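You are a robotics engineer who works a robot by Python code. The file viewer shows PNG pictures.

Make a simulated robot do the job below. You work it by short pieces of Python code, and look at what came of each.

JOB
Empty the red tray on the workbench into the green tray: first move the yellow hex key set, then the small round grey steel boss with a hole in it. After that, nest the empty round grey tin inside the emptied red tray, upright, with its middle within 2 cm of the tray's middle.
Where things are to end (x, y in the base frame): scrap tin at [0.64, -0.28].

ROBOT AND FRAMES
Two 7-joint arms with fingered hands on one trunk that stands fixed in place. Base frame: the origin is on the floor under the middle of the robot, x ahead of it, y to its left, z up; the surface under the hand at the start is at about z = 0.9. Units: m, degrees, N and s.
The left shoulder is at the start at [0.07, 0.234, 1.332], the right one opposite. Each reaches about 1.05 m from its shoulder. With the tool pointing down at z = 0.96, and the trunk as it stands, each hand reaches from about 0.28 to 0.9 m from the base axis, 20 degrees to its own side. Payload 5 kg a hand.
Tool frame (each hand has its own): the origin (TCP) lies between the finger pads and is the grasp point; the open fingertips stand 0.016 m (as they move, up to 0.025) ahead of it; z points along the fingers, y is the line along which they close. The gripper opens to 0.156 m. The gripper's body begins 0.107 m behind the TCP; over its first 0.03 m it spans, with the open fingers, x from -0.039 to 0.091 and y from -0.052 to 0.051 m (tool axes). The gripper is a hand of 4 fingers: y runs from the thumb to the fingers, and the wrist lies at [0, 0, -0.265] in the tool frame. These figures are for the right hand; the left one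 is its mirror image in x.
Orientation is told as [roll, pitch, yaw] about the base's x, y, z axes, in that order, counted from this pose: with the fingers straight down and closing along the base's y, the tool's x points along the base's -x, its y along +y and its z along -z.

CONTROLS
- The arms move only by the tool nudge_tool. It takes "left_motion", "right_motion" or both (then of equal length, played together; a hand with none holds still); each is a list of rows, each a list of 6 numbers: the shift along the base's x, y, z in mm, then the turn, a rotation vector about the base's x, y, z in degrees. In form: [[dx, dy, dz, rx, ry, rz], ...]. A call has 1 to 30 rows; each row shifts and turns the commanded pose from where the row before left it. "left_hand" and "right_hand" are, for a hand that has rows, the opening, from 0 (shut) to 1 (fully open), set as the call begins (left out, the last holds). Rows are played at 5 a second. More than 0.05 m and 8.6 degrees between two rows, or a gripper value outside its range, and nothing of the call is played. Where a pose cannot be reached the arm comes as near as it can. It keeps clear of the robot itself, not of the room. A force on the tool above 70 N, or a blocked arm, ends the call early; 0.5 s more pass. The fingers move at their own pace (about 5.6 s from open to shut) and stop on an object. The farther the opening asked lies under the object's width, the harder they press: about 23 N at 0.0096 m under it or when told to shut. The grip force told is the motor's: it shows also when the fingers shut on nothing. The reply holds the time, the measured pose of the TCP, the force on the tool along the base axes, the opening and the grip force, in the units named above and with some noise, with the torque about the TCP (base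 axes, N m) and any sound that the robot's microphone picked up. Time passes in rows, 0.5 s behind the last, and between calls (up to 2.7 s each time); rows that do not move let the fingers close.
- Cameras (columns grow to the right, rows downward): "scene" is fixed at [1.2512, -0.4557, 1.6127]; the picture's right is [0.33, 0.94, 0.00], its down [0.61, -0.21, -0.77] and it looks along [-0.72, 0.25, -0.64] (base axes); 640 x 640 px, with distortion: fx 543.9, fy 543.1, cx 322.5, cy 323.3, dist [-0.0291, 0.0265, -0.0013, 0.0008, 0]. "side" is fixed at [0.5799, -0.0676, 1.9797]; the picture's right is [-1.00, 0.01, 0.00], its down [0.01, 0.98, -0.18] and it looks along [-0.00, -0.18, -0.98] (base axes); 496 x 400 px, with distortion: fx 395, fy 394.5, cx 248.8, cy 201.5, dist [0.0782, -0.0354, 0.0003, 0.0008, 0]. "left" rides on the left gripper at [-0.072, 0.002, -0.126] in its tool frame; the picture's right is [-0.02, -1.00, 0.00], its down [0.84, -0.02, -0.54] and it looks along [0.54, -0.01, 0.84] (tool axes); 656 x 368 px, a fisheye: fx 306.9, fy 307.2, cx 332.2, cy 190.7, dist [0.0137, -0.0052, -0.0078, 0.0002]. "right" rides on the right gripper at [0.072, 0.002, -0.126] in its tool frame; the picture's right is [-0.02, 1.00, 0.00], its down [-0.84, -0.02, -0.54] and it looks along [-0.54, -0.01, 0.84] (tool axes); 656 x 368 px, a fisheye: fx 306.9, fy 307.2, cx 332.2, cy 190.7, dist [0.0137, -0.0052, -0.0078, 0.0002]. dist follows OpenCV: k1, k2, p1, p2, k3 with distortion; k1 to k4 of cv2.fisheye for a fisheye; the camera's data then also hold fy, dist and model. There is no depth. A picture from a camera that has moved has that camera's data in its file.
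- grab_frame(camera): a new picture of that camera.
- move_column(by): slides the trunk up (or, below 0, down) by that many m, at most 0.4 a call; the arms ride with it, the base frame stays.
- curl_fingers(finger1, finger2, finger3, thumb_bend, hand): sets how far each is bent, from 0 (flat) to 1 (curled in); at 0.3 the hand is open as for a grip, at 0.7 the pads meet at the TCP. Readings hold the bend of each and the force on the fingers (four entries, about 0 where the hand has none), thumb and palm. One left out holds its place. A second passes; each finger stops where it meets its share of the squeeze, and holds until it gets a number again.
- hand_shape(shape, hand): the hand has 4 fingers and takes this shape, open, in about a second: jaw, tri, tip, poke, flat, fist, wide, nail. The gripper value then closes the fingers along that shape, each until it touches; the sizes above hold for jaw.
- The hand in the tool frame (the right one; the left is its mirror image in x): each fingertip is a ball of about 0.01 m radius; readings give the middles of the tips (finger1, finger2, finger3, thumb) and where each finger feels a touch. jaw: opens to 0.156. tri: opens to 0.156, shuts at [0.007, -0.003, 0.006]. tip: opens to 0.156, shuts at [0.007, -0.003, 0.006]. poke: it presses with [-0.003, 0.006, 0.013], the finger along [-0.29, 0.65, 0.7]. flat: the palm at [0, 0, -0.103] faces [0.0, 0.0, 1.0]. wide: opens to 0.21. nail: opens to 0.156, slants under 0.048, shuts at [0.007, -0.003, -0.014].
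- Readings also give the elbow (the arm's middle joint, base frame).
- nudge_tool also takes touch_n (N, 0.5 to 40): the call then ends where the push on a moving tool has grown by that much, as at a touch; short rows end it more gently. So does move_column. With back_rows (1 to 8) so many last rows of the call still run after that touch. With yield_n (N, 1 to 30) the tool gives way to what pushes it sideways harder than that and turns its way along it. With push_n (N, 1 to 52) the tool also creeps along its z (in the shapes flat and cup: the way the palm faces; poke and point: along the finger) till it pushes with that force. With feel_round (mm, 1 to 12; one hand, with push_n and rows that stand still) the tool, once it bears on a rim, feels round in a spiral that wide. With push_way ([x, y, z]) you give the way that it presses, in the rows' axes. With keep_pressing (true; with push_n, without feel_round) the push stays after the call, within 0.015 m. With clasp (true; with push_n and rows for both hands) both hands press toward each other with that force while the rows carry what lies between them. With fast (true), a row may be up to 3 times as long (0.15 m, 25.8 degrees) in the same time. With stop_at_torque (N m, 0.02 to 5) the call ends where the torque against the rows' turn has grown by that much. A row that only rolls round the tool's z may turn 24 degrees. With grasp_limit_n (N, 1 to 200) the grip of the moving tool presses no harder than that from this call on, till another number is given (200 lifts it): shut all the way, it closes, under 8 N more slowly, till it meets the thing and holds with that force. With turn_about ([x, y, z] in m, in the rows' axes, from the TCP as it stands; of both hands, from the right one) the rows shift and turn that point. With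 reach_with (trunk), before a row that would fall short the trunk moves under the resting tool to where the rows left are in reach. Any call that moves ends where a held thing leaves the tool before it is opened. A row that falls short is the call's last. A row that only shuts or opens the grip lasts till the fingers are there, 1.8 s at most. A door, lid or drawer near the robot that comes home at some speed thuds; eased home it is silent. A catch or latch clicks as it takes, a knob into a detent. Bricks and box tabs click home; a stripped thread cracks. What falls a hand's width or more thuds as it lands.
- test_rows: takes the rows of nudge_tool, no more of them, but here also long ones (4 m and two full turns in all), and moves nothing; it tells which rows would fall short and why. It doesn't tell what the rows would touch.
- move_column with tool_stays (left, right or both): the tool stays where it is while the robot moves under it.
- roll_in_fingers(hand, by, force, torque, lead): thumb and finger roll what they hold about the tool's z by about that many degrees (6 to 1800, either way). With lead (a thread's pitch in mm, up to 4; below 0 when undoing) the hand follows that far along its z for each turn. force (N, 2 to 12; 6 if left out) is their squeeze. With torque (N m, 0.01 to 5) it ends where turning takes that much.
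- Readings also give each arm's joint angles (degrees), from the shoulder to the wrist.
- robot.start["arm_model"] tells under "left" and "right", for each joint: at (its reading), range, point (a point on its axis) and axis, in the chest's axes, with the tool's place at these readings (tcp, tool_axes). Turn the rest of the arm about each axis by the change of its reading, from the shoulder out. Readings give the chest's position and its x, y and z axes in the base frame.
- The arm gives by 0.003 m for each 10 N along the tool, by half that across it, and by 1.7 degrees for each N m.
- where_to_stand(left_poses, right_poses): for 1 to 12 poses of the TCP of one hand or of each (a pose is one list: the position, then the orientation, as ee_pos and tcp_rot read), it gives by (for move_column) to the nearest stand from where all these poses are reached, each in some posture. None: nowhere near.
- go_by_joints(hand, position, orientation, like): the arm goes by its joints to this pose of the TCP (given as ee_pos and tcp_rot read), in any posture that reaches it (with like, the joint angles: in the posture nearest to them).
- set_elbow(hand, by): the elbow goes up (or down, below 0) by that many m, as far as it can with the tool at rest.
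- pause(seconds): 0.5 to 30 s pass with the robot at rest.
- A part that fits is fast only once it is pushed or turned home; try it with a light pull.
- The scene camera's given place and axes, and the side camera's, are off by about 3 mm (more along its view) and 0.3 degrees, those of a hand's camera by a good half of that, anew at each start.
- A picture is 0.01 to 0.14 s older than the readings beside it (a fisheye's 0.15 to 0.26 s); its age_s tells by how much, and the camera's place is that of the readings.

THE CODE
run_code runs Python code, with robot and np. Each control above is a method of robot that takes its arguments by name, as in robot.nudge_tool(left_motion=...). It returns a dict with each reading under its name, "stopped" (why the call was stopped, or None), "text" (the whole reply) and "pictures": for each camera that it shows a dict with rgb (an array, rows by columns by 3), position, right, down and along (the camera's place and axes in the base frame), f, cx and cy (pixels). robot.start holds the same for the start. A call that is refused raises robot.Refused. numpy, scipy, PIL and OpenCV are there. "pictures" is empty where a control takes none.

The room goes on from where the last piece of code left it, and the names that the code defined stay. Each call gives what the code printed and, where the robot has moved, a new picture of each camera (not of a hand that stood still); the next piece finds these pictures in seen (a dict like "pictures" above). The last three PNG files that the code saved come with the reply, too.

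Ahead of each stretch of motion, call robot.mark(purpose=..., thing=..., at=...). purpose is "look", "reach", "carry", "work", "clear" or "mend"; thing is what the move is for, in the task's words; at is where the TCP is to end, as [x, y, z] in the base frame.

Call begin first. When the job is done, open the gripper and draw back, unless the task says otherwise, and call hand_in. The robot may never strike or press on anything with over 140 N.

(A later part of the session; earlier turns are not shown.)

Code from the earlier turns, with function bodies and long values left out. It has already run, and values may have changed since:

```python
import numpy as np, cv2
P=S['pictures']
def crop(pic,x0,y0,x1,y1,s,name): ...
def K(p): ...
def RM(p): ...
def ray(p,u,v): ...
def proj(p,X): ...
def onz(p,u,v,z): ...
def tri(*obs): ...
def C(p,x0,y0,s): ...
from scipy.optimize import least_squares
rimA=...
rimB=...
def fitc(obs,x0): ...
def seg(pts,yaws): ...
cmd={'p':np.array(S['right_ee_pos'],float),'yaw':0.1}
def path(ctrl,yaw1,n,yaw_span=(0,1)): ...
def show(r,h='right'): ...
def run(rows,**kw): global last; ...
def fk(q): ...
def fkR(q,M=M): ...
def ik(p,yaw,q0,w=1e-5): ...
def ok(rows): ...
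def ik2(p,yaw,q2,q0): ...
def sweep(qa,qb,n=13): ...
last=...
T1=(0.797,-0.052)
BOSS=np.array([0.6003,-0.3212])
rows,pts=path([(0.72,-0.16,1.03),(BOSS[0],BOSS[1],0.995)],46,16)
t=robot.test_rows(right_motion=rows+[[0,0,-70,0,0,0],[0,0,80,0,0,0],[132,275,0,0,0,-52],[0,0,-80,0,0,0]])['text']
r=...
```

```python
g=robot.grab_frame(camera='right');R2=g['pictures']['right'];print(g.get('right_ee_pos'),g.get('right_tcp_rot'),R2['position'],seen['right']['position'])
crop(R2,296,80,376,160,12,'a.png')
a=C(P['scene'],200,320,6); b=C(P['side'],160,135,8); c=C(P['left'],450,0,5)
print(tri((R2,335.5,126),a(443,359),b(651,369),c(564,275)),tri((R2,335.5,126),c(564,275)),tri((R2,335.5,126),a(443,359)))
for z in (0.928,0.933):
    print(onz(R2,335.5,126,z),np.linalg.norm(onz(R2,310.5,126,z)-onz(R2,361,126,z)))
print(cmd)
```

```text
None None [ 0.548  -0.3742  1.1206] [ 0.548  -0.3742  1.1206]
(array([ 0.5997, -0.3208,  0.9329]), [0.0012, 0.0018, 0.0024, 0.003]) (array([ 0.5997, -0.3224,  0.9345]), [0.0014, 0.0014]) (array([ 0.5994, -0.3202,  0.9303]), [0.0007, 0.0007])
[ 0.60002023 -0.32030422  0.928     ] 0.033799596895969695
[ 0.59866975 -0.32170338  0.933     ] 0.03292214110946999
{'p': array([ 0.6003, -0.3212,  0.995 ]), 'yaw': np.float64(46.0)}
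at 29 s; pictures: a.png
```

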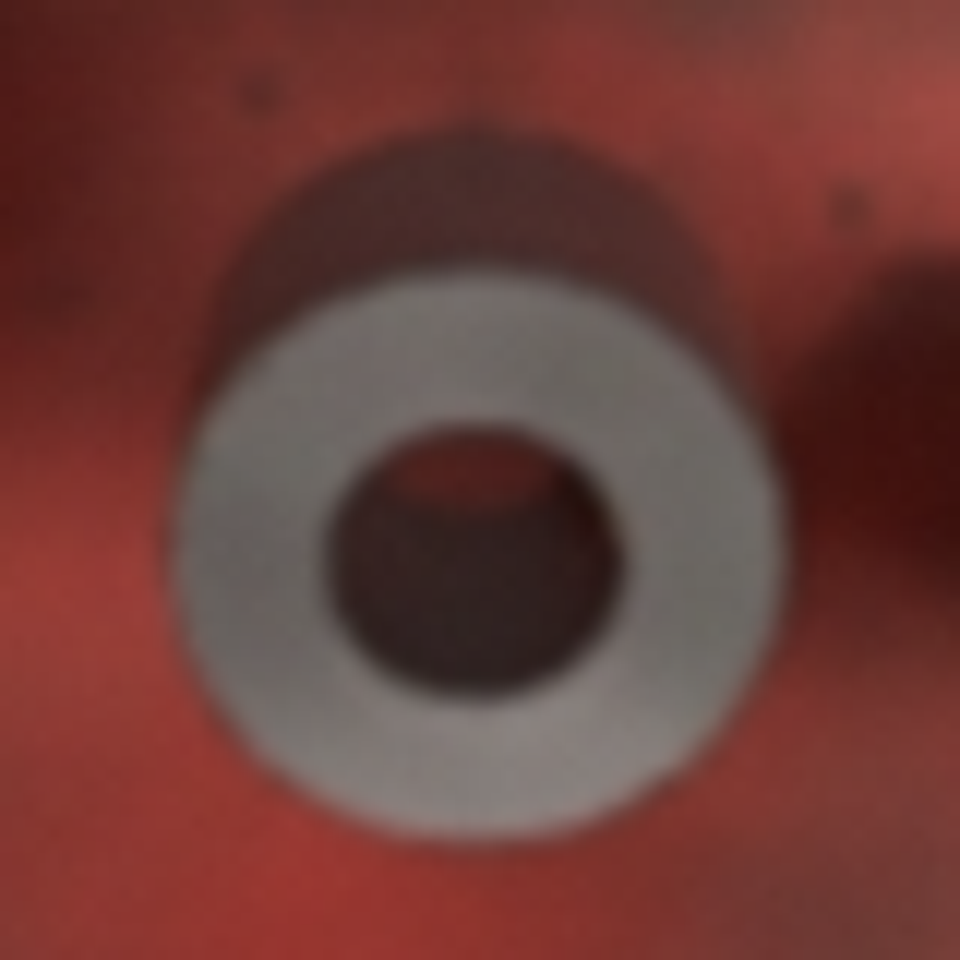

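```python
rows,pts=path([(0.5995,-0.3185,0.9245)],46,7)
r=run(rows,right_hand=0.29)
err=np.array(r['right_ee_pos'][:2])-np.array([0.5994,-0.321]);print('err',err)
if not r['stopped'] and np.linalg.norm(err)<0.003:
    r=run([[0.]*6]*9,right_hand=0.0,grasp_limit_n=12)
```

```text
stopped None clock 31.8
clock: 31.8
right_ee_pos: [0.6002, -0.3196, 0.9251]
right_tcp_rot: [-0.2, -0.3, 45.8]
right_wrist_force: [0.1, -0.2, -0.8]
right_torque: [0.03, -0.05, 0.02]
right_opening: 0.0457
right_gripper_force: 0.0
right_shape: tri
right_bend: [0.58, 0.58, 0.59, 0.58]
right_finger forces: [0.1, 0.0, 0.1, 0.0, 0.0, 0.0]
right_fingertips: [[0.0211, 0.0315, 0.0064], [-0.0224, 0.0329, 0.0066], [-0.0213, -0.0323, 0.0058], [0.0218, -0.0319, 0.0058]]
right_joint angles: [41.0, 57.9, -44.3, 91.1, -113.6, 91.5, 67.0]
right_elbow: [0.2238, -0.5148, 1.1894]
right joints allow a turn about the tool's z of: [120.0, -240.0]
trunk travel left (down, up): [-0.717, 0.223]
chest position: [0.0005, -0.0007, 1.3308]
chest axes: [[1.0, 0.0, -0.0002], [0.0, 1.0, 0.0001], [0.0002, -0.0001, 1.0]]
err [0.0008 0.0014]
stopped None clock 36.0
clock: 36.0
right_ee_pos: [0.5995, -0.32, 0.9236]
right_tcp_rot: [-0.2, -0.2, 45.8]
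right_wrist_force: [0.0, 0.5, -0.2]
right_mean force: [-0.08, -0.09, 0.03]
right_torque: [0.0, -0.01, -0.06]
right_opening: 0.0
right_gripper_force: 12.1
right_shape: tri
right_bend: [0.71, 0.72, 0.72, 0.7]
right_finger forces: [13.8, 13.0, 13.8, 0.0, 12.8, 0.0]
right_fingertips: [[0.0223, 0.0074, 0.0046], [-0.022, 0.0035, 0.0053], [-0.0219, -0.0038, 0.0067], [0.0234, -0.0037, 0.0046]]
right_touch: [[0.0163, 0.0054, 0.0052], [-0.0165, 0.0012, 0.0055], [-0.0157, -0.0019, 0.0063], [0.017, -0.002, 0.0053]]
right_joint angles: [40.8, 58.0, -44.3, 91.2, -113.6, 91.4, 67.0]
right_elbow: [0.2216, -0.5194, 1.1889]
right joints allow a turn about the tool's z of: [120.0, -240.0]
trunk travel left (down, up): [-0.717, 0.223]
chest position: [0.0006, -0.0008, 1.3308]
chest axes: [[1.0, 0.0, -0.0003], [0.0, 1.0, 0.0002], [0.0003, -0.0002, 1.0]]
at 36 s; pictures: scene, right, side
```

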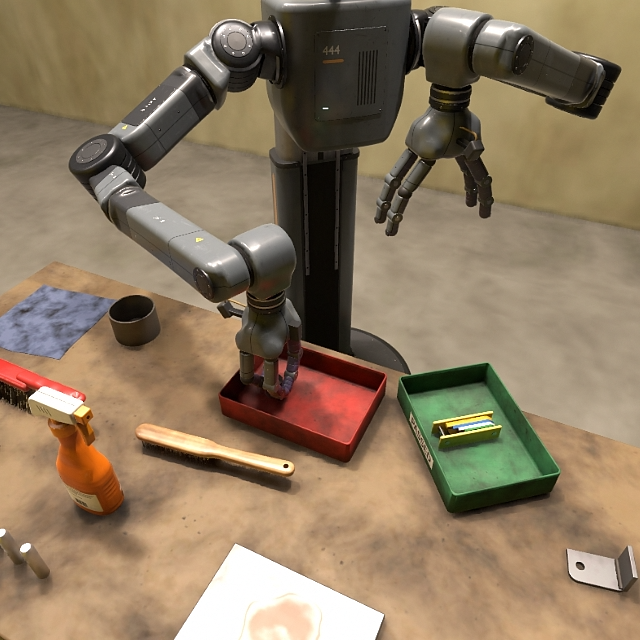

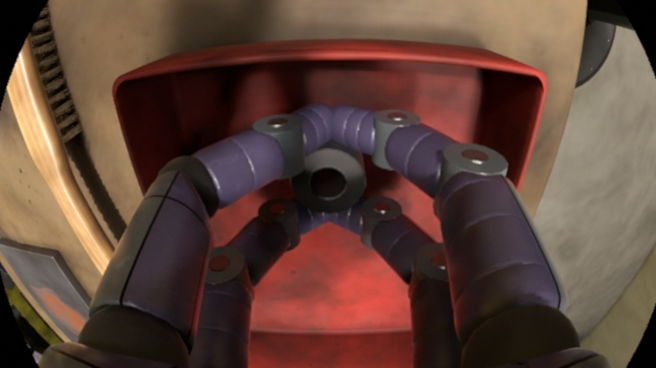

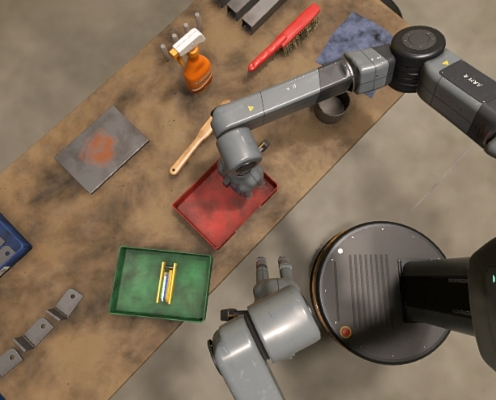

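```python
T2=(0.735,-0.043)
robot.mark(purpose='carry',thing='small round grey steel boss',at=[T2[0],T2[1],0.924])
p=cmd['p']
rows,pts=path([(p[0],p[1],1.02),(p[0],p[1],1.03),(0.67,-0.18,1.01),T2+(1.03,),T2+(0.982,)],-6.5,20,(0.17,0.92))
print(pts.round(3))
t=robot.test_rows(right_motion=rows+[[0,0,-62,0,0,0]])['text'];print(t)
if t.startswith('every'): r=run(rows)
```

```text
[[ 0.6   -0.318  0.924]
 [ 0.6   -0.318  0.929]
 [ 0.6   -0.318  0.938]
 [ 0.6   -0.318  0.951]
 [ 0.6   -0.317  0.967]
 [ 0.603 -0.312  0.986]
 [ 0.61  -0.299  1.002]
 [ 0.62  -0.278  1.011]
 [ 0.631 -0.255  1.015]
 [ 0.644 -0.23   1.017]
 [ 0.656 -0.205  1.018]
 [ 0.669 -0.179  1.018]
 [ 0.681 -0.154  1.017]
 [ 0.693 -0.13   1.015]
 [ 0.704 -0.108  1.013]
 [ 0.713 -0.088  1.01 ]
 [ 0.722 -0.071  1.006]
 [ 0.728 -0.057  1.001]
 [ 0.733 -0.048  0.994]
 [ 0.735 -0.044  0.987]
 [ 0.735 -0.043  0.982]]
every row is in reach
right fingertips at the last pose, as now bent (base frame): [[0.713, -0.035, 0.915], [0.757, -0.044, 0.915], [0.756, -0.051, 0.914], [0.711, -0.046, 0.915]]
stopped None clock 40.5
clock: 40.5
right_ee_pos: [0.7346, -0.0447, 0.9829]
right_tcp_rot: [0.0, -0.1, -6.8]
right_wrist_force: [0.4, -0.1, -1.9]
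right_torque: [0.01, -0.04, -0.02]
right_opening: 0.0
right_gripper_force: 12.5
right_shape: tri
right_bend: [0.71, 0.72, 0.72, 0.7]
right_finger forces: [13.8, 12.9, 13.8, 0.0, 12.8, 0.1]
right_fingertips: [[0.0223, 0.0074, 0.0046], [-0.022, 0.0035, 0.0053], [-0.0219, -0.0038, 0.0067], [0.0234, -0.0037, 0.0046]]
right_touch: [[0.0158, 0.005, 0.0055], [-0.0157, 0.0013, 0.0048], [-0.0164, -0.0016, 0.0061], [0.0172, -0.002, 0.0043]]
right_joint angles: [63.0, 13.1, -48.7, 56.4, -131.5, 100.3, 126.2]
right_elbow: [0.3891, -0.292, 1.1914]
right joints allow a turn about the tool's z of: [50.0, -300.0]
trunk travel left (down, up): [-0.717, 0.223]
chest position: [0.0007, -0.0006, 1.3311]
chest axes: [[1.0, 0.0, -0.0004], [0.0, 1.0, 0.0001], [0.0004, -0.0001, 1.0]]
at 40 s; pictures: scene, right, side
```

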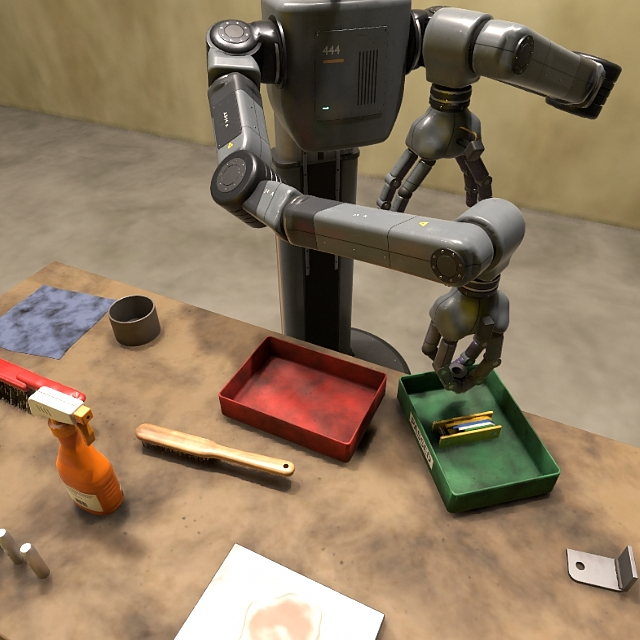

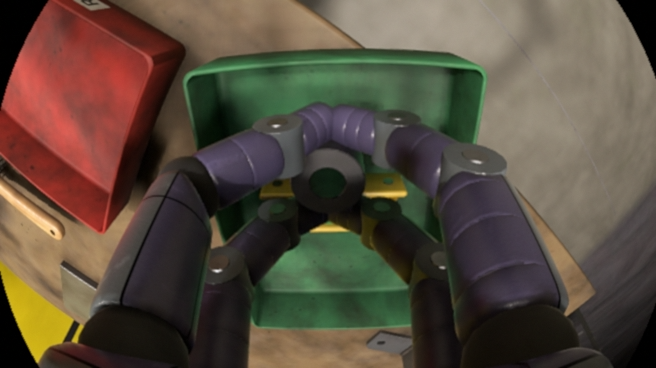

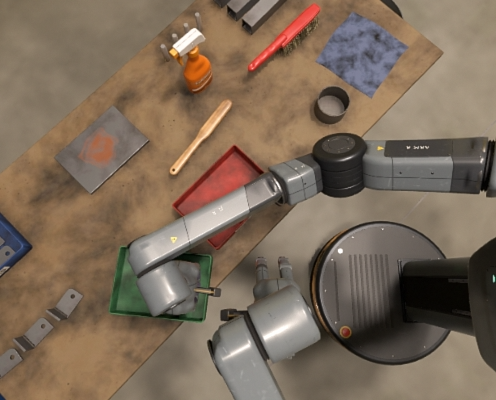

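```python
R3=seen['right']
crop(R3,240,90,420,250,6,'a.png');crop(seen['scene'],410,330,520,450,8,'b.png')
e1=np.array([np.cos(np.radians(-6.5)),np.sin(np.radians(-6.5)),0]);e2=np.array([-e1[1],e1[0],0]);tp=np.array(last['right_ee_pos'])
for nm,(u,v,z) in dict(rimnear=(330,63,.947),rimR=(195,140,.947),rimL=(478,130,.947),hexA=(275,195,.931),hexB=(390,194,.931)).items():
    X=onz(R3,u,v,z);print(nm,X.round(4),round((X-tp)@e1,4),round((X-tp)@e2,4))
print(proj(R3,tp+[0,0,0.0075]))
```

```text
rimnear [ 0.6902 -0.04    0.947 ] -0.0446 -0.0004
rimR [ 0.7202 -0.1272  0.947 ] -0.005 -0.0836
rimL [0.7374 0.043  0.947 ] -0.0071 0.0875
hexA [ 0.7765 -0.0918  0.931 ] 0.0469 -0.042
hexB [ 0.787  -0.0116  0.931 ] 0.0484 0.0388
[[333.38165018 180.06466325]]
at 40 s; pictures: a.png, b.png
```

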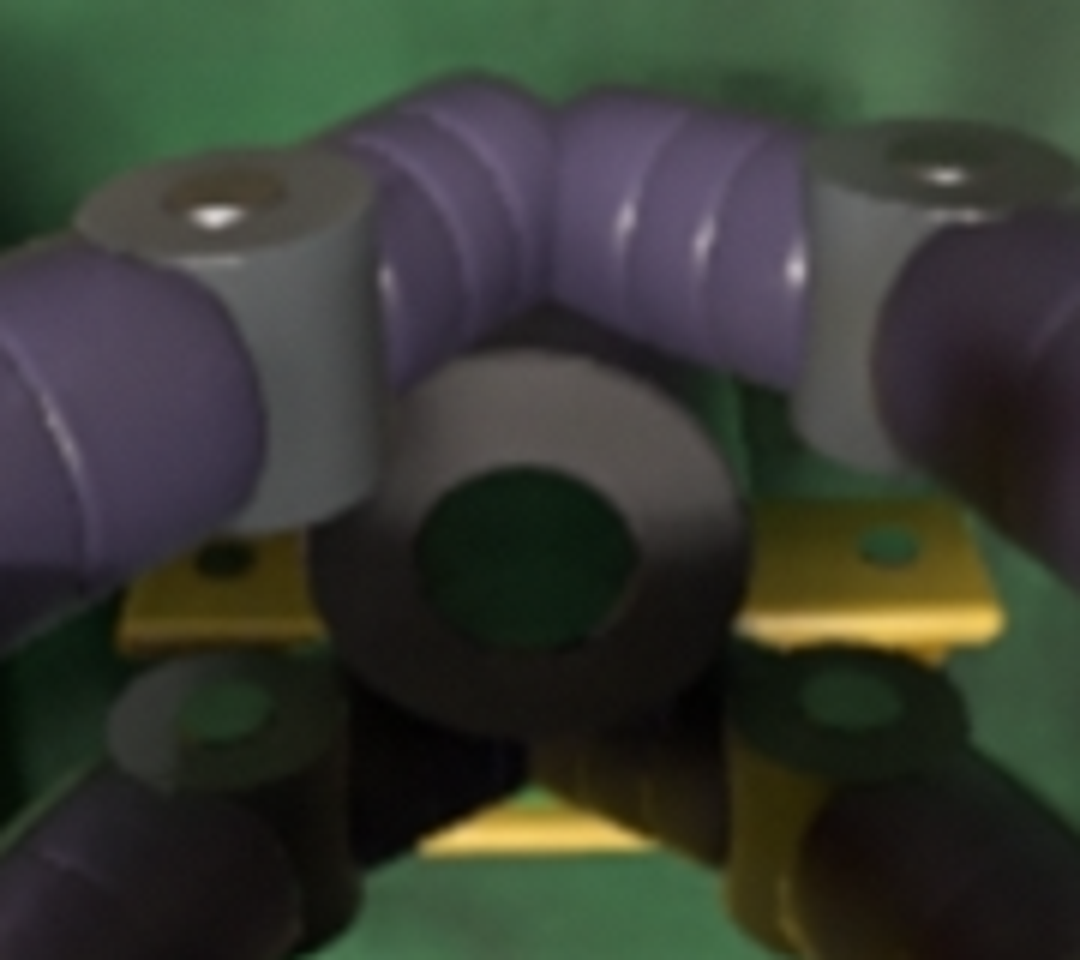

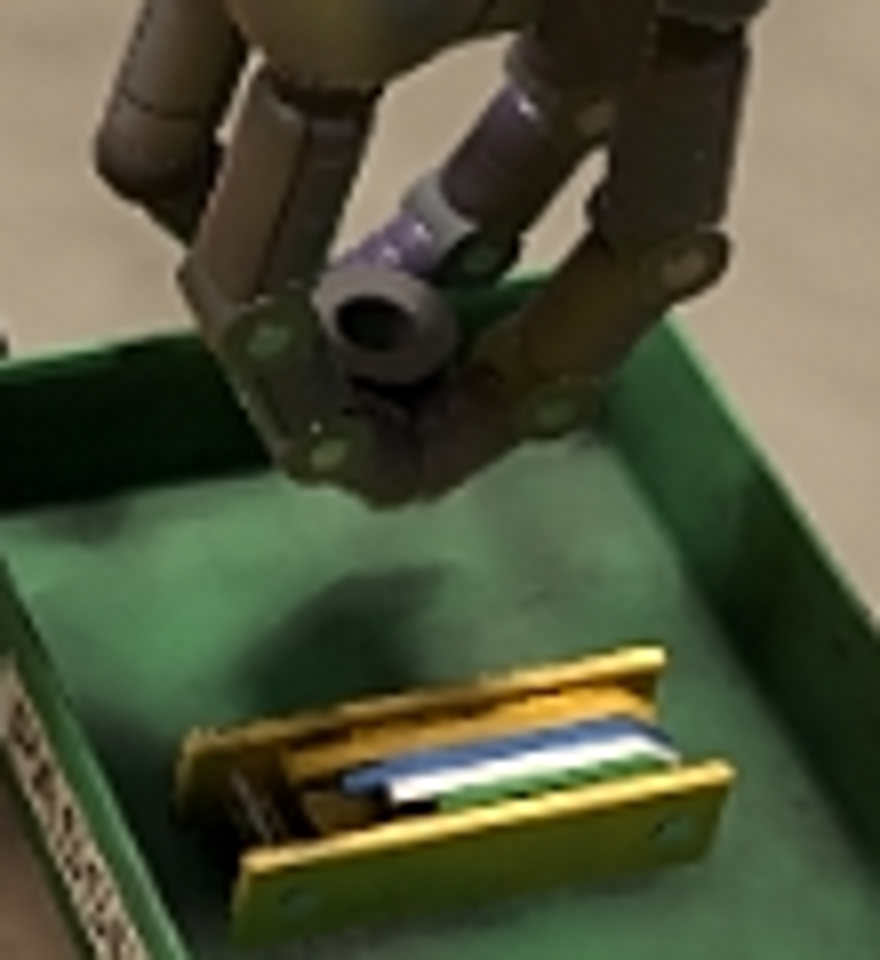

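```python
rows,pts=path([(0.7355,-0.042,0.932)],-6.5,5)
r=robot.nudge_tool(right_motion=rows);cmd['p']=pts[-1].copy();print(r['stopped'],r['right_ee_pos'],r['right_wrist_force'])
if not r['stopped']: r=run([[0,0,-d,0,0,0] for d in (3,3,2,1.5,1.5,1.5,1.5)],touch_n=3)
```

```text
None [0.7353, -0.0429, 0.9326] [0.7, -0.2, -2.3]
stopped stopped in row 7 (right hand): the force on the tool changed by as much as was asked; the commanded pose now lies on the row's line, as far along as the tool got clock 43.6
clock: 43.6
right_ee_pos: [0.7359, -0.0433, 0.9244]
right_tcp_rot: [0.0, -0.2, -6.8]
right_wrist_force: [0.4, 0.3, -1.0]
right_torque: [-0.03, 0.06, 0.04]
right_opening: 0.0
right_gripper_force: 12.2
right_shape: tri
right_bend: [0.71, 0.72, 0.72, 0.7]
right_finger forces: [14.5, 13.1, 14.6, 0.1, 13.2, 0.0]
right_fingertips: [[0.0223, 0.0074, 0.0046], [-0.022, 0.0035, 0.0053], [-0.0219, -0.0038, 0.0067], [0.0234, -0.0037, 0.0046]]
right_touch: [[0.0158, 0.0047, 0.0048], [-0.0171, 0.0007, 0.005], [-0.0158, -0.0024, 0.0064], [0.0174, -0.002, 0.0054]]
right_joint angles: [59.5, 11.7, -48.9, 53.0, -134.1, 95.1, 124.7]
right_elbow: [0.3806, -0.2806, 1.1746]
right joints allow a turn about the tool's z of: [50.0, -300.0]
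trunk travel left (down, up): [-0.717, 0.223]
chest position: [0.0003, -0.0005, 1.331]
chest axes: [[1.0, 0.0, 0.0], [0.0, 1.0, 0.0], [0.0, 0.0, 1.0]]
stopped in row 7 (right hand): the force on the tool changed by as much as was asked; the commanded pose now lies on the row's line, as far along as the tool got
at 44 s; pictures: scene, right, side
```

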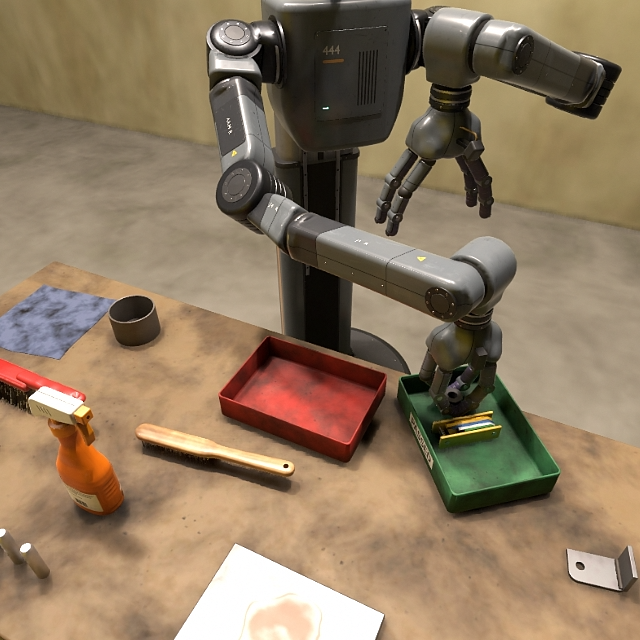

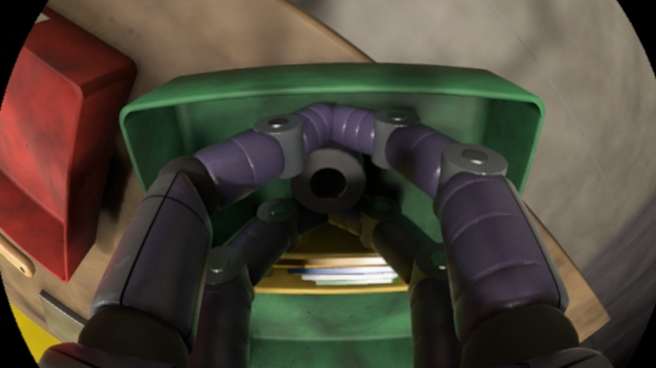

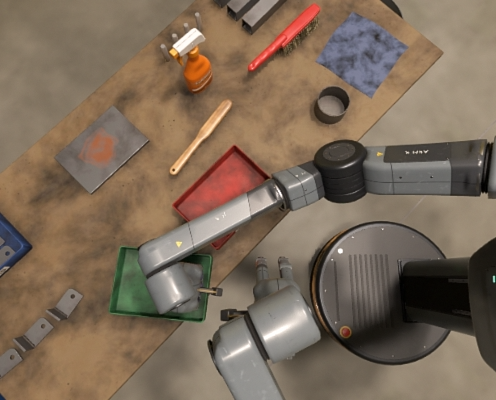

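```python
robot.mark(purpose='clear',thing='small round grey steel boss',at=[0.735,-0.043,0.98])
r=robot.nudge_tool(right_motion=[[0.]*6],right_hand=0.23);print(r['right_opening'],r['stopped'],r['right_finger forces'],r['right_fingertips'])
assert max(r['right_finger forces'])<1 and r['right_opening']>0.02
rows,pts=path([(cmd['p'][0],cmd['p'][1],0.98)],cmd['yaw'],5)
r=run(rows)
TIN=np.array([0.343,-0.538])
rows,pts=path([(0.70,-0.11,1.05),(0.50,-0.42,1.07),(TIN[0],TIN[1],1.025)],-20,20)
t=robot.test_rows(right_motion=rows+[[0,0,-82,0,0,0],[0,0,82,0,0,0],[298,261,0,0,0,0],[0,0,-82,0,0,0]])['text'];print(t,np.linalg.norm(np.array(rows)[:,:3],axis=1).max())
if np.linalg.norm(np.array(rows)[:,:3],axis=1).max()>49: rows,pts=path([(0.70,-0.11,1.05),(0.50,-0.42,1.07),(TIN[0],TIN[1],1.025)],-20,23)
if t.startswith('every'):
    robot.mark(purpose='reach',thing='empty round grey tin',at=[0.343,-0.538,0.943])
    r=run(rows,right_hand=0.76)
```

```text
0.0363 None [0.1, 0.0, 0.0, 0.0, 0.1, 0.0] [[0.022, 0.0276, 0.0061], [-0.022, 0.0274, 0.0058], [-0.0222, -0.028, 0.0052], [0.0219, -0.027, 0.0061]]
stopped None clock 46.5
clock: 46.5
right_ee_pos: [0.7346, -0.043, 0.9779]
right_tcp_rot: [0.1, -0.2, -6.8]
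right_wrist_force: [0.8, -0.2, -0.1]
right_torque: [0.0, -0.02, 0.01]
right_opening: 0.036
right_gripper_force: 0.1
right_shape: tri
right_bend: [0.61, 0.61, 0.61, 0.61]
right_finger forces: [0.0, 0.0, 0.1, 0.0, 0.1, 0.0]
right_fingertips: [[0.022, 0.0276, 0.0061], [-0.022, 0.0274, 0.0058], [-0.0222, -0.028, 0.0052], [0.0219, -0.027, 0.0061]]
right_joint angles: [62.6, 12.7, -48.2, 56.1, -132.2, 100.1, 125.9]
right_elbow: [0.3899, -0.284, 1.1909]
right joints allow a turn about the tool's z of: [50.0, -300.0]
trunk travel left (down, up): [-0.717, 0.223]
chest position: [0.0005, -0.0005, 1.331]
chest axes: [[1.0, 0.0, -0.0002], [0.0, 1.0, 0.0], [0.0002, 0.0, 1.0]]
every row is in reach
right fingertips at the last pose, as now bent (base frame): [[0.629, -0.244, 0.935], [0.67, -0.258, 0.935], [0.651, -0.311, 0.935], [0.61, -0.295, 0.935]] 47.91838337697519
stopped None clock 51.5
clock: 51.5
right_ee_pos: [0.3415, -0.5384, 1.0222]
right_tcp_rot: [0.2, -0.1, -19.4]
right_wrist_force: [-0.3, -0.2, 0.4]
right_torque: [-0.04, 0.0, -0.02]
right_opening: 0.1163
right_gripper_force: 0.1
right_shape: tri
right_bend: [0.4, 0.4, 0.4, 0.41]
right_finger forces: [0.0, 0.0, 0.0, 0.0, 0.1, 0.0]
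right_fingertips: [[0.0221, 0.0691, 0.006], [-0.0216, 0.0691, 0.0068], [-0.0225, -0.0684, 0.0063], [0.0231, -0.0688, 0.0068]]
right_joint angles: [39.8, 126.3, -65.5, 118.2, -72.6, 61.4, 103.2]
right_elbow: [-0.0349, -0.5328, 1.4807]
right joints allow a turn about the tool's z of: [70.0, -270.0]
trunk travel left (down, up): [-0.717, 0.223]
chest position: [0.0002, -0.0008, 1.3309]
chest axes: [[1.0, 0.0, 0.0], [0.0, 1.0, 0.0002], [0.0, -0.0002, 1.0]]
at 52 s; pictures: scene, right, side
```

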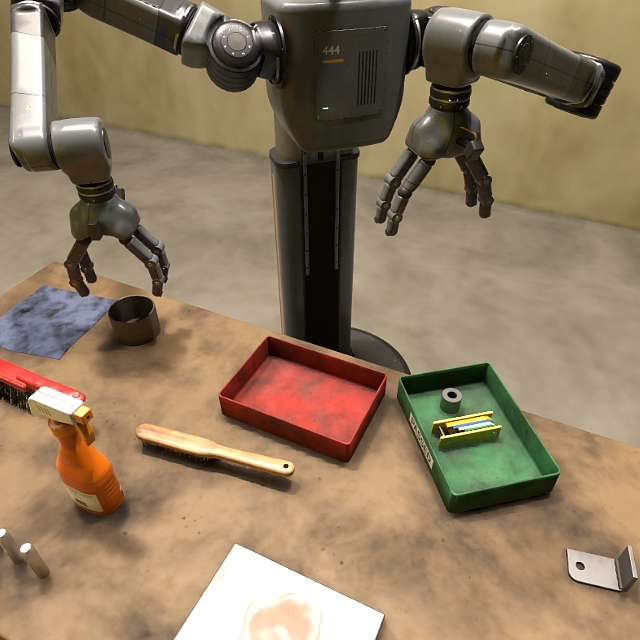

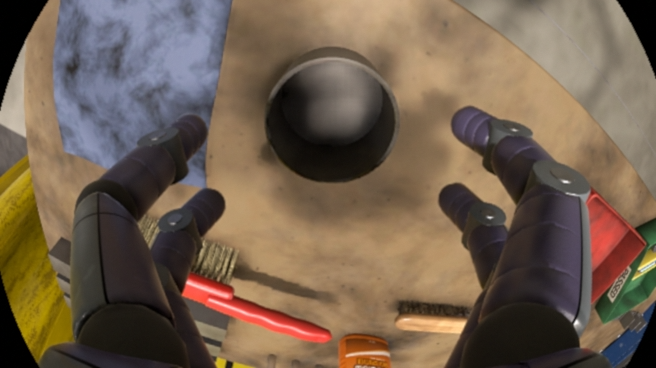

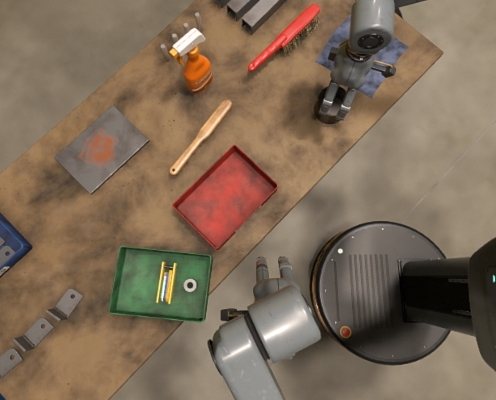

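```python
R4=robot.grab_frame(camera='right')['pictures']['right']
crop(R4,250,35,415,200,6,'a.png')
rimH=[(R4,u,v) for u,v in [(265.5,119),(285,75),(332,57.5),(380,76),(399,119),(380,163),(333,182),(285,163)]]
print(fitc(rimH+rimA,[.34,-.538,.96,.044]),fitc(rimH+rimA+rimB,[.34,-.538,.96,.044]))
for z in (0.952,0.956,0.96):
    X=np.array([onz(*o,z) for o in rimH]);f=least_squares(lambda x:np.linalg.norm(X[:,:2]-x[:2],axis=1)-x[2],[.34,-.54,.04]);print(z,f.x.round(4),np.abs(f.fun).max())
cs=np.array([onz(R2,u,v,0.947) for u,v in [(191,49),(481,47),(423,309),(252,309)]]);print(cs.round(4),cs.mean(0))
print(robot.test_rows(right_motion=[[0,0,-82,0,0,0],[0,0,82,0,0,0],[298,261,0,0,0,0],[0,0,-82,0,0,0]])['text'])
```

```text
(array([ 0.3435, -0.5373,  0.9541,  0.0439]), np.float64(0.0027300805619073776)) (array([ 0.3424, -0.5377,  0.9537,  0.0439]), np.float64(0.0033032622300735795))
0.952 [ 0.3441 -0.5381  0.0457] 0.0003326340028956265
0.956 [ 0.3426 -0.5376  0.0447] 0.0003258386065625521
0.96 [ 0.3412 -0.537   0.0438] 0.00031904320842793266
[[ 0.6165 -0.4222  0.947 ]
 [ 0.4968 -0.3025  0.947 ]
 [ 0.6675 -0.1291  0.947 ]
 [ 0.7868 -0.2529  0.947 ]] [ 0.6419213  -0.27669025  0.947     ]
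every row is in reach
right fingertips at the last pose, as now bent (base frame): [[0.643, -0.205, 0.935], [0.684, -0.22, 0.934], [0.638, -0.349, 0.935], [0.596, -0.335, 0.934]]
at 52 s; pictures: scene, side, a.png
```

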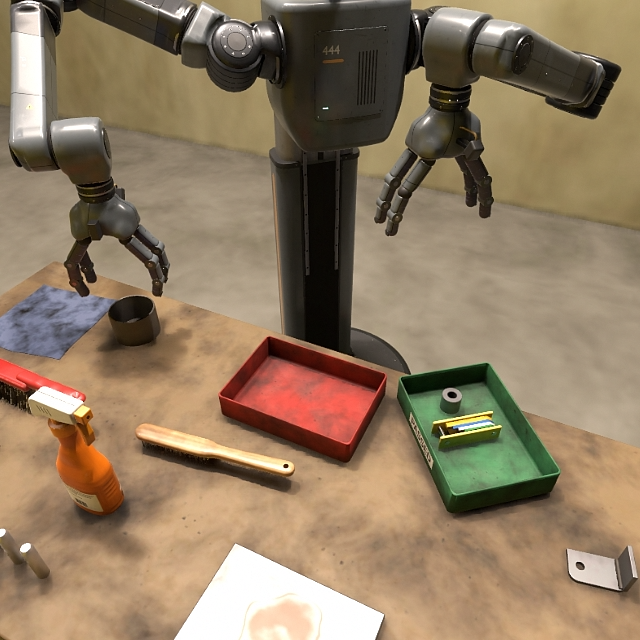

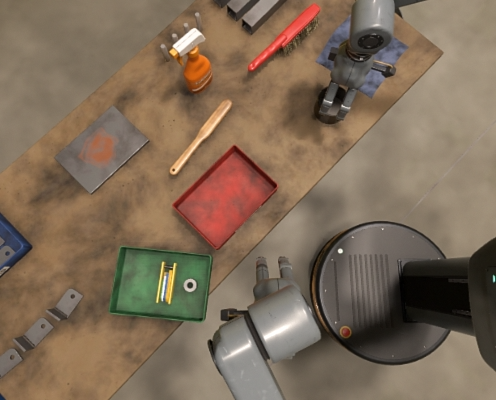

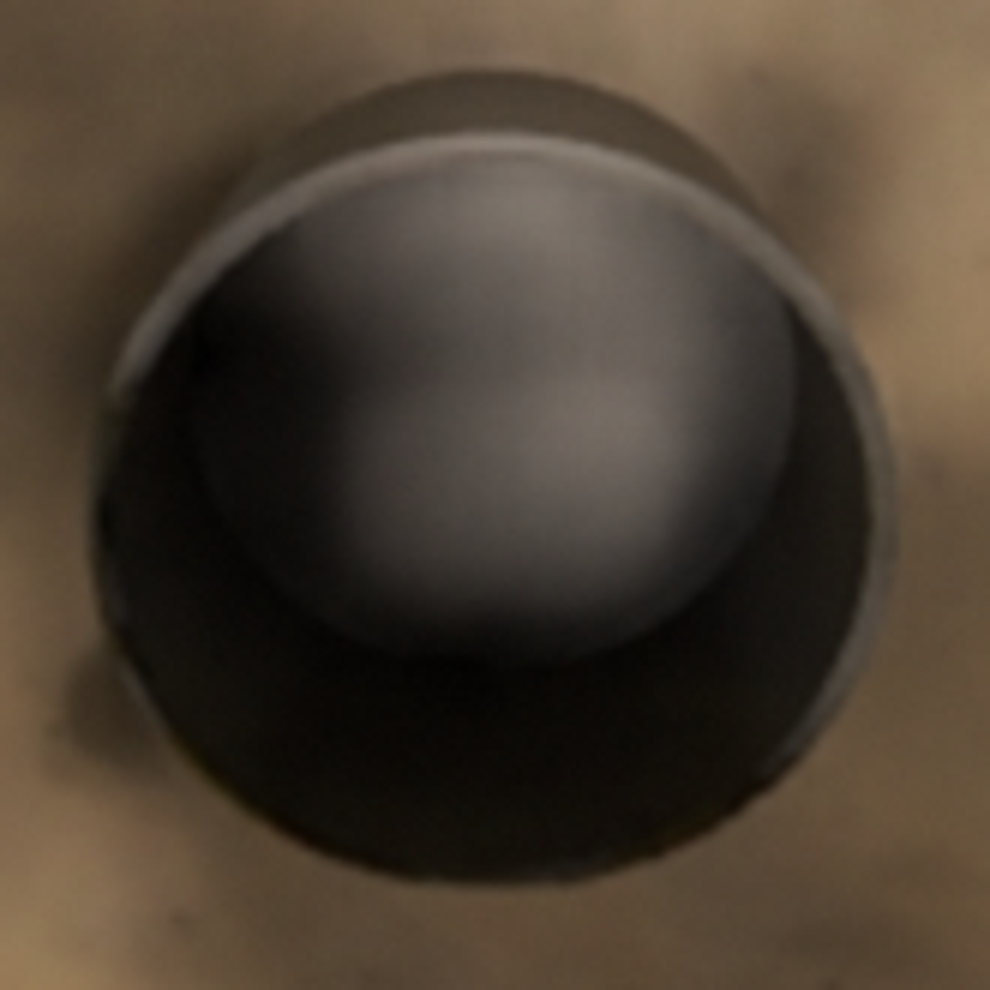

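```python
rows,pts=path([(0.3435,-0.5375,0.9445)],-20,7)
r=run(rows)
err=np.array(r['right_ee_pos'][:2])-np.array([0.3425,-0.5376]);print('err',err)
if not r['stopped'] and np.linalg.norm(err)<0.004:
    r=run([[0.]*6],right_hand=0.42,grasp_limit_n=12)
```

```text
stopped None clock 53.2
clock: 53.2
right_ee_pos: [0.3438, -0.5372, 0.9431]
right_tcp_rot: [0.2, 0.0, -20.0]
right_wrist_force: [-0.9, -0.2, 0.2]
right_torque: [0.01, 0.01, -0.01]
right_opening: 0.1163
right_gripper_force: 0.1
right_shape: tri
right_bend: [0.4, 0.4, 0.4, 0.41]
right_finger forces: [0.1, 0.0, 0.0, 0.1, 0.0, 0.0]
right_fingertips: [[0.0221, 0.0691, 0.006], [-0.0216, 0.0691, 0.0068], [-0.0225, -0.0684, 0.0063], [0.0231, -0.0688, 0.0068]]
right_joint angles: [35.8, 118.6, -70.3, 114.8, -78.8, 53.6, 107.0]
right_elbow: [-0.0025, -0.5554, 1.4505]
right joints allow a turn about the tool's z of: [110.0, -280.0]
trunk travel left (down, up): [-0.717, 0.223]
chest position: [0.0006, -0.0008, 1.3312]
chest axes: [[1.0, 0.0, -0.0003], [0.0, 1.0, 0.0002], [0.0003, -0.0002, 1.0]]
err [0.0013 0.0004]
stopped None clock 54.9
clock: 54.9
right_ee_pos: [0.3436, -0.5384, 0.9431]
right_tcp_rot: [0.2, 0.0, -20.0]
right_wrist_force: [0.8, 0.3, 0.8]
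right_mean force: [0.12, -0.1, -0.14]
right_torque: [0.0, -0.04, -0.05]
right_opening: 0.0628
right_gripper_force: 0.0
right_shape: tri
right_bend: [0.55, 0.55, 0.55, 0.53]
right_finger forces: [0.0, 0.0, 0.1, 0.1, 0.0, 0.0]
right_fingertips: [[0.0213, 0.0393, 0.006], [-0.0213, 0.0388, 0.0054], [-0.0222, -0.0393, 0.0067], [0.0218, -0.0421, 0.0064]]
right_joint angles: [35.8, 118.5, -70.2, 114.9, -78.9, 53.6, 107.2]
right_elbow: [-0.0015, -0.5574, 1.4544]
right joints allow a turn about the tool's z of: [110.0, -280.0]
trunk travel left (down, up): [-0.717, 0.223]
chest position: [0.0004, -0.0008, 1.3312]
chest axes: [[1.0, 0.0, -0.0002], [0.0, 1.0, 0.0002], [0.0002, -0.0002, 1.0]]
at 55 s; pictures: scene, right, side
```

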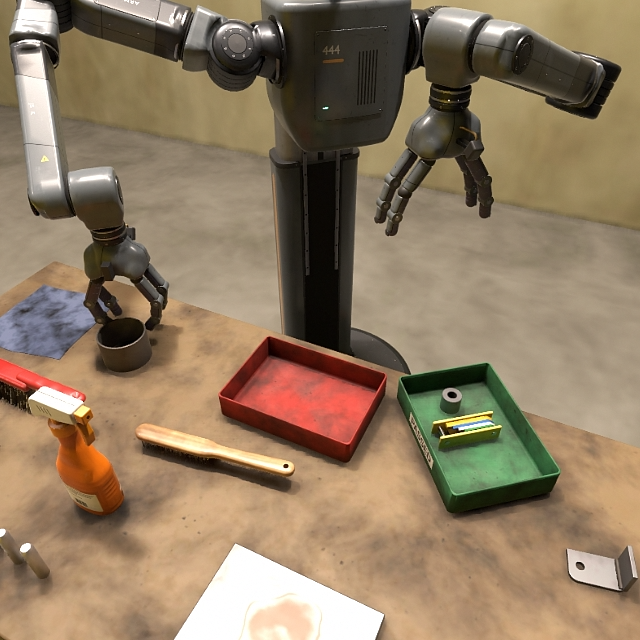

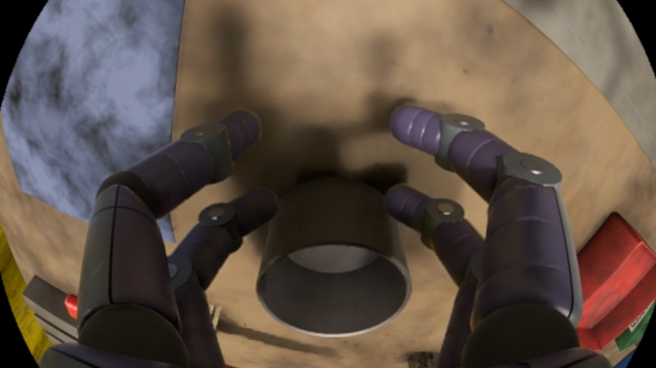

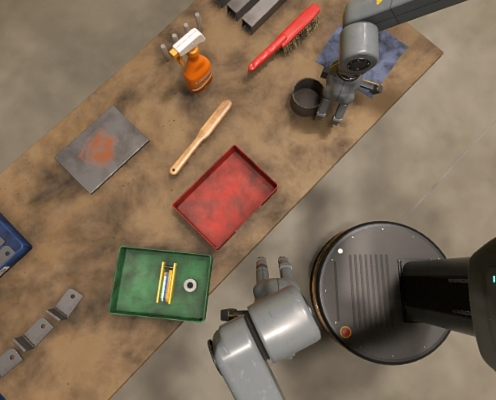

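```python
R5=robot.grab_frame(camera='right')['pictures']['right'];S5=robot.grab_frame(camera='scene')['pictures']['scene'];D5=robot.grab_frame(camera='side')['pictures']['side']
crop(R5,240,165,430,350,5,'a.png');crop(S5,80,295,170,385,10,'b.png');crop(D5,275,60,345,130,12,'c.png')
print(last['text'][-300:])
```

```text
2, 114.9, -78.9, 53.6, 107.2]
right_elbow: [-0.0015, -0.5574, 1.4544]
right joints allow a turn about the tool's z of: [110.0, -280.0]
trunk travel left (down, up): [-0.717, 0.223]
chest position: [0.0004, -0.0008, 1.3312]
chest axes: [[1.0, 0.0, -0.0002], [0.0, 1.0, 0.0002], [0.0002, -0.0002, 1.0]]
at 55 s; pictures: a.png, b.png, c.png
```

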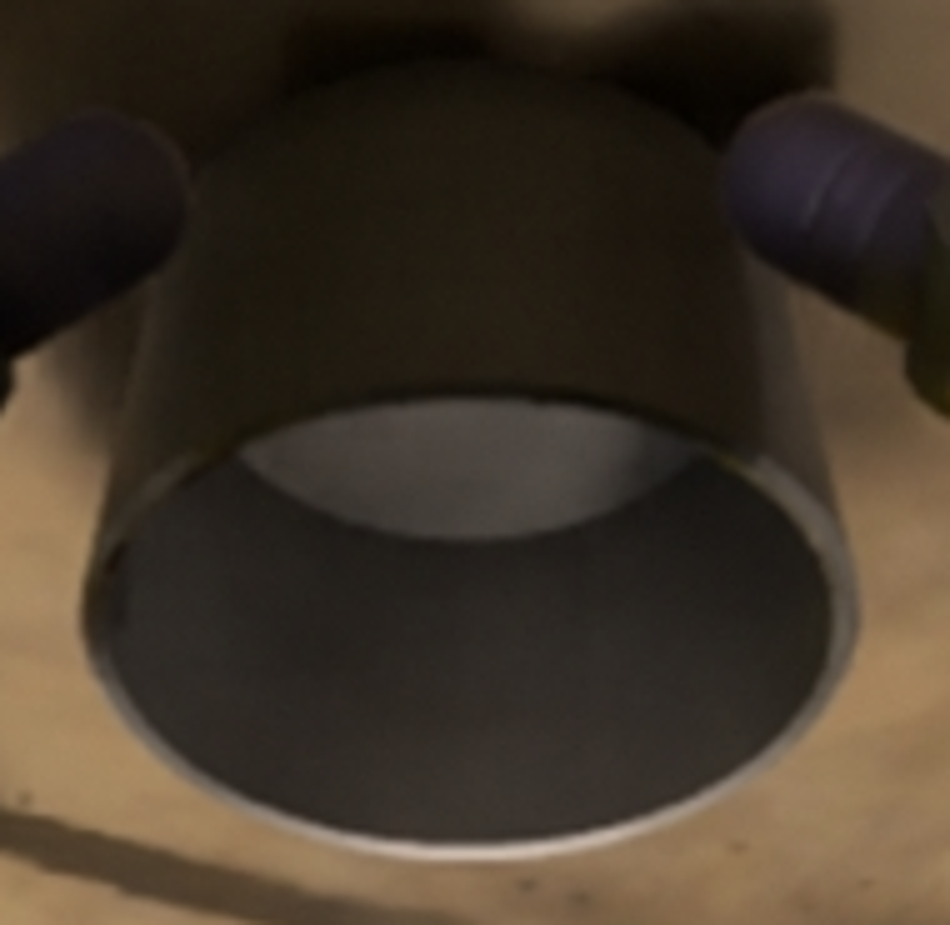

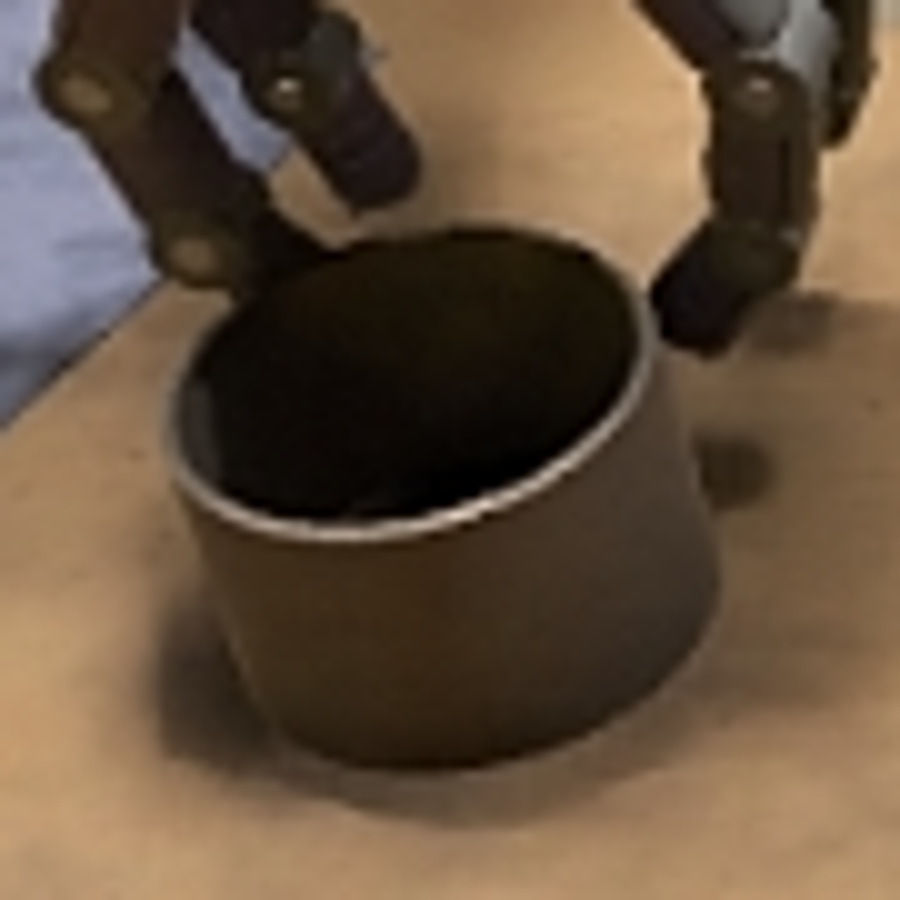

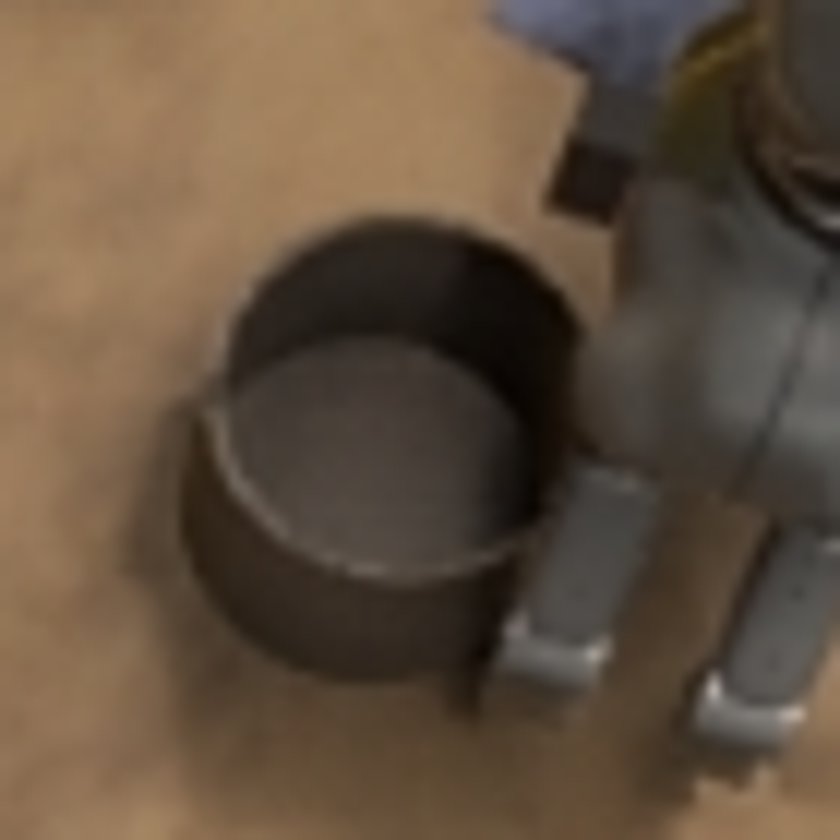

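```python
h=C(R5,240,165,5)
rim5=[h(*q) for q in [(82,615),(170,465),(320,400),(475,385),(630,402),(775,462),(859,615),(800,745),(640,837),(475,861),(300,833),(140,742)]]
def circ(obs,z):
    X=np.array([onz(*o,z) for o in obs]);f=least_squares(lambda x:np.linalg.norm(X[:,:2]-x[:2],axis=1)-x[2],list(X[:,:2].mean(0))+[.04]);return f.x.round(4),np.abs(f.fun).max()
for z in (0.952,0.956,0.96): print(z,circ(rim5,z))
d1=onz(*C(D5,275,60,12)(408,394),0.956)-onz(*C(P['side'],300,70,12)(408,368),0.956)
d2=onz(*C(S5,80,295,10)(412,381),0.956)-onz(*C(P['scene'],90,275,10)(415,339),0.956)
print(np.array([0.3425,-0.5376])+d1[:2],np.array([0.3425,-0.5376])+d2[:2])
TIN2=(circ(rim5,0.956)[0][:2]+np.array([0.3425,-0.5376])+d1[:2])/2;print(TIN2)
robot.mark(purpose='mend',thing='empty round grey tin',at=[float(TIN2[0]),float(TIN2[1]),0.941])
r=robot.hand_shape(shape='jaw',hand='right');print(r['right_opening'],r['stopped'])
assert r['right_opening']>0.12
rows,pts=path([(TIN2[0],TIN2[1],0.9425)],-20,7)
r=run(rows,right_hand=0.70)
```

```text
0.952 (array([ 0.4189, -0.5652,  0.0476]), np.float64(0.0006440800638174704))
0.956 (array([ 0.414 , -0.5633,  0.0459]), np.float64(0.0006215597816442292))
0.96 (array([ 0.409 , -0.5614,  0.0443]), np.float64(0.0005990394994509624))
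[ 0.40994986 -0.56185251] [ 0.41055376 -0.56095426]
[ 0.41197493 -0.56257626]
0.1467 None
stopped None clock 58.0
clock: 58.0
right_ee_pos: [0.4116, -0.5629, 0.942]
right_tcp_rot: [0.2, 0.0, -20.0]
right_wrist_force: [0.3, -0.7, 0.0]
right_torque: [0.04, 0.02, 0.01]
right_opening: 0.1088
right_gripper_force: 0.0
right_shape: jaw
right_bend: [0.42, 0.42, 0.42, 0.43]
right_finger forces: [0.0, 0.0, 0.0, 0.1, 0.1, 0.1]
right_fingertips: [[0.0219, 0.0636, 0.0056], [-0.0208, 0.0634, 0.0071], [-0.022, -0.0642, 0.0067], [0.022, -0.0645, 0.0065]]
right_joint angles: [34.2, 107.9, -62.7, 103.1, -80.1, 60.8, 106.5]
right_elbow: [0.0373, -0.5767, 1.4038]
right joints allow a turn about the tool's z of: [60.0, -280.0]
trunk travel left (down, up): [-0.717, 0.223]
chest position: [0.0004, -0.0007, 1.3312]
chest axes: [[1.0, 0.0, -0.0001], [0.0, 1.0, 0.0002], [0.0001, -0.0002, 1.0]]
at 58 s; pictures: scene, right, side
```

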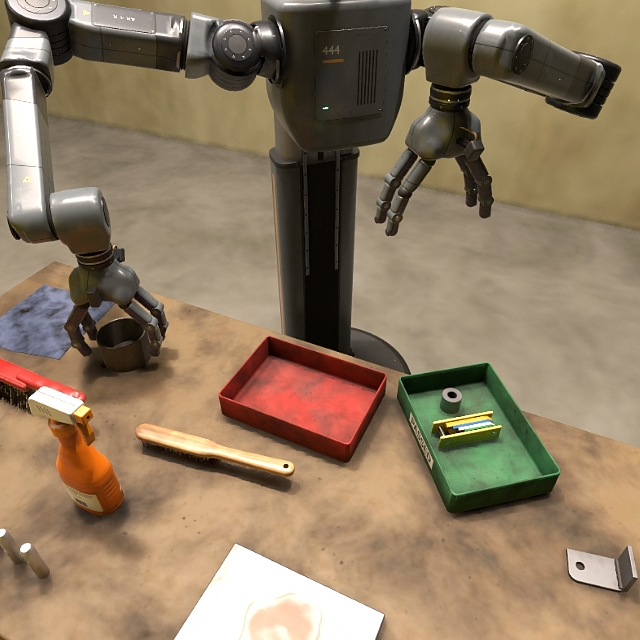

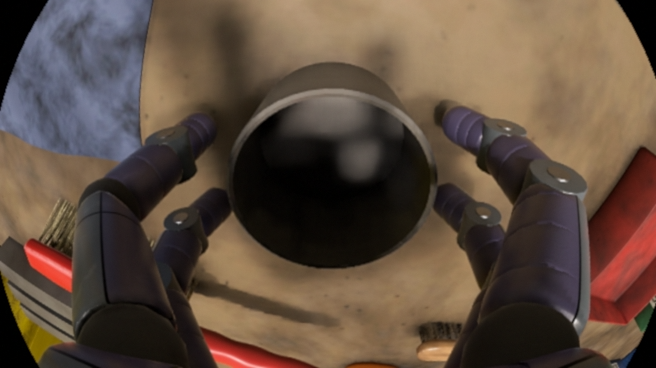

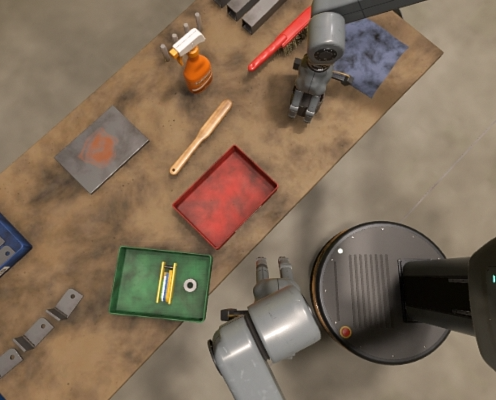

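```python
R6=seen['right']
rim6=[(R6,u,v) for u,v in [(227.5,180),(332,89),(437.5,178),(333,268)]]
x,e=fitc(rim6+rim5,[.41,-.562,.958,.044]);print(x,e,circ(rim6,x[2]))
err=np.array(last['right_ee_pos'][:2])-x[:2];print('err',err)
w=2*np.sqrt((x[3]+0.01)**2-0.022**2)-0.02;print('touch opening',w)
if np.linalg.norm(err)<0.004 and 0.076<w<0.084:
    r=run([[0.]*6],right_hand=float((w-0.005)/0.156),grasp_limit_n=7)
```

```text
[ 0.4132 -0.5625  0.9568  0.0457] 0.0015393502952681937 (array([ 0.4137, -0.5614,  0.0459]), np.float64(9.414466208988725e-05))
err [-0.0016 -0.0004]
touch opening 0.0823423665937035
stopped None clock 59.5
clock: 59.5
right_ee_pos: [0.4116, -0.563, 0.942]
right_tcp_rot: [0.2, 0.0, -20.0]
right_wrist_force: [-0.4, 0.4, 0.3]
right_mean force: [-0.24, 0.04, 0.04]
right_torque: [0.01, 0.02, 0.0]
right_opening: 0.0778
right_gripper_force: 0.1
right_shape: jaw
right_bend: [0.5, 0.5, 0.5, 0.5]
right_finger forces: [0.2, 0.0, 0.3, 0.1, 0.2, 0.0]
right_fingertips: [[0.0219, 0.0475, 0.0059], [-0.0223, 0.0481, 0.0053], [-0.0218, -0.0487, 0.0062], [0.022, -0.0498, 0.0062]]
right_joint angles: [34.2, 107.9, -62.7, 103.1, -80.1, 60.8, 106.5]
right_elbow: [0.0373, -0.5767, 1.4038]
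right joints allow a turn about the tool's z of: [60.0, -280.0]
trunk travel left (down, up): [-0.717, 0.223]
chest position: [0.0004, -0.0008, 1.3312]
chest axes: [[1.0, 0.0, -0.0001], [0.0, 1.0, 0.0002], [0.0001, -0.0002, 1.0]]
at 59 s; pictures: scene, right, side
```

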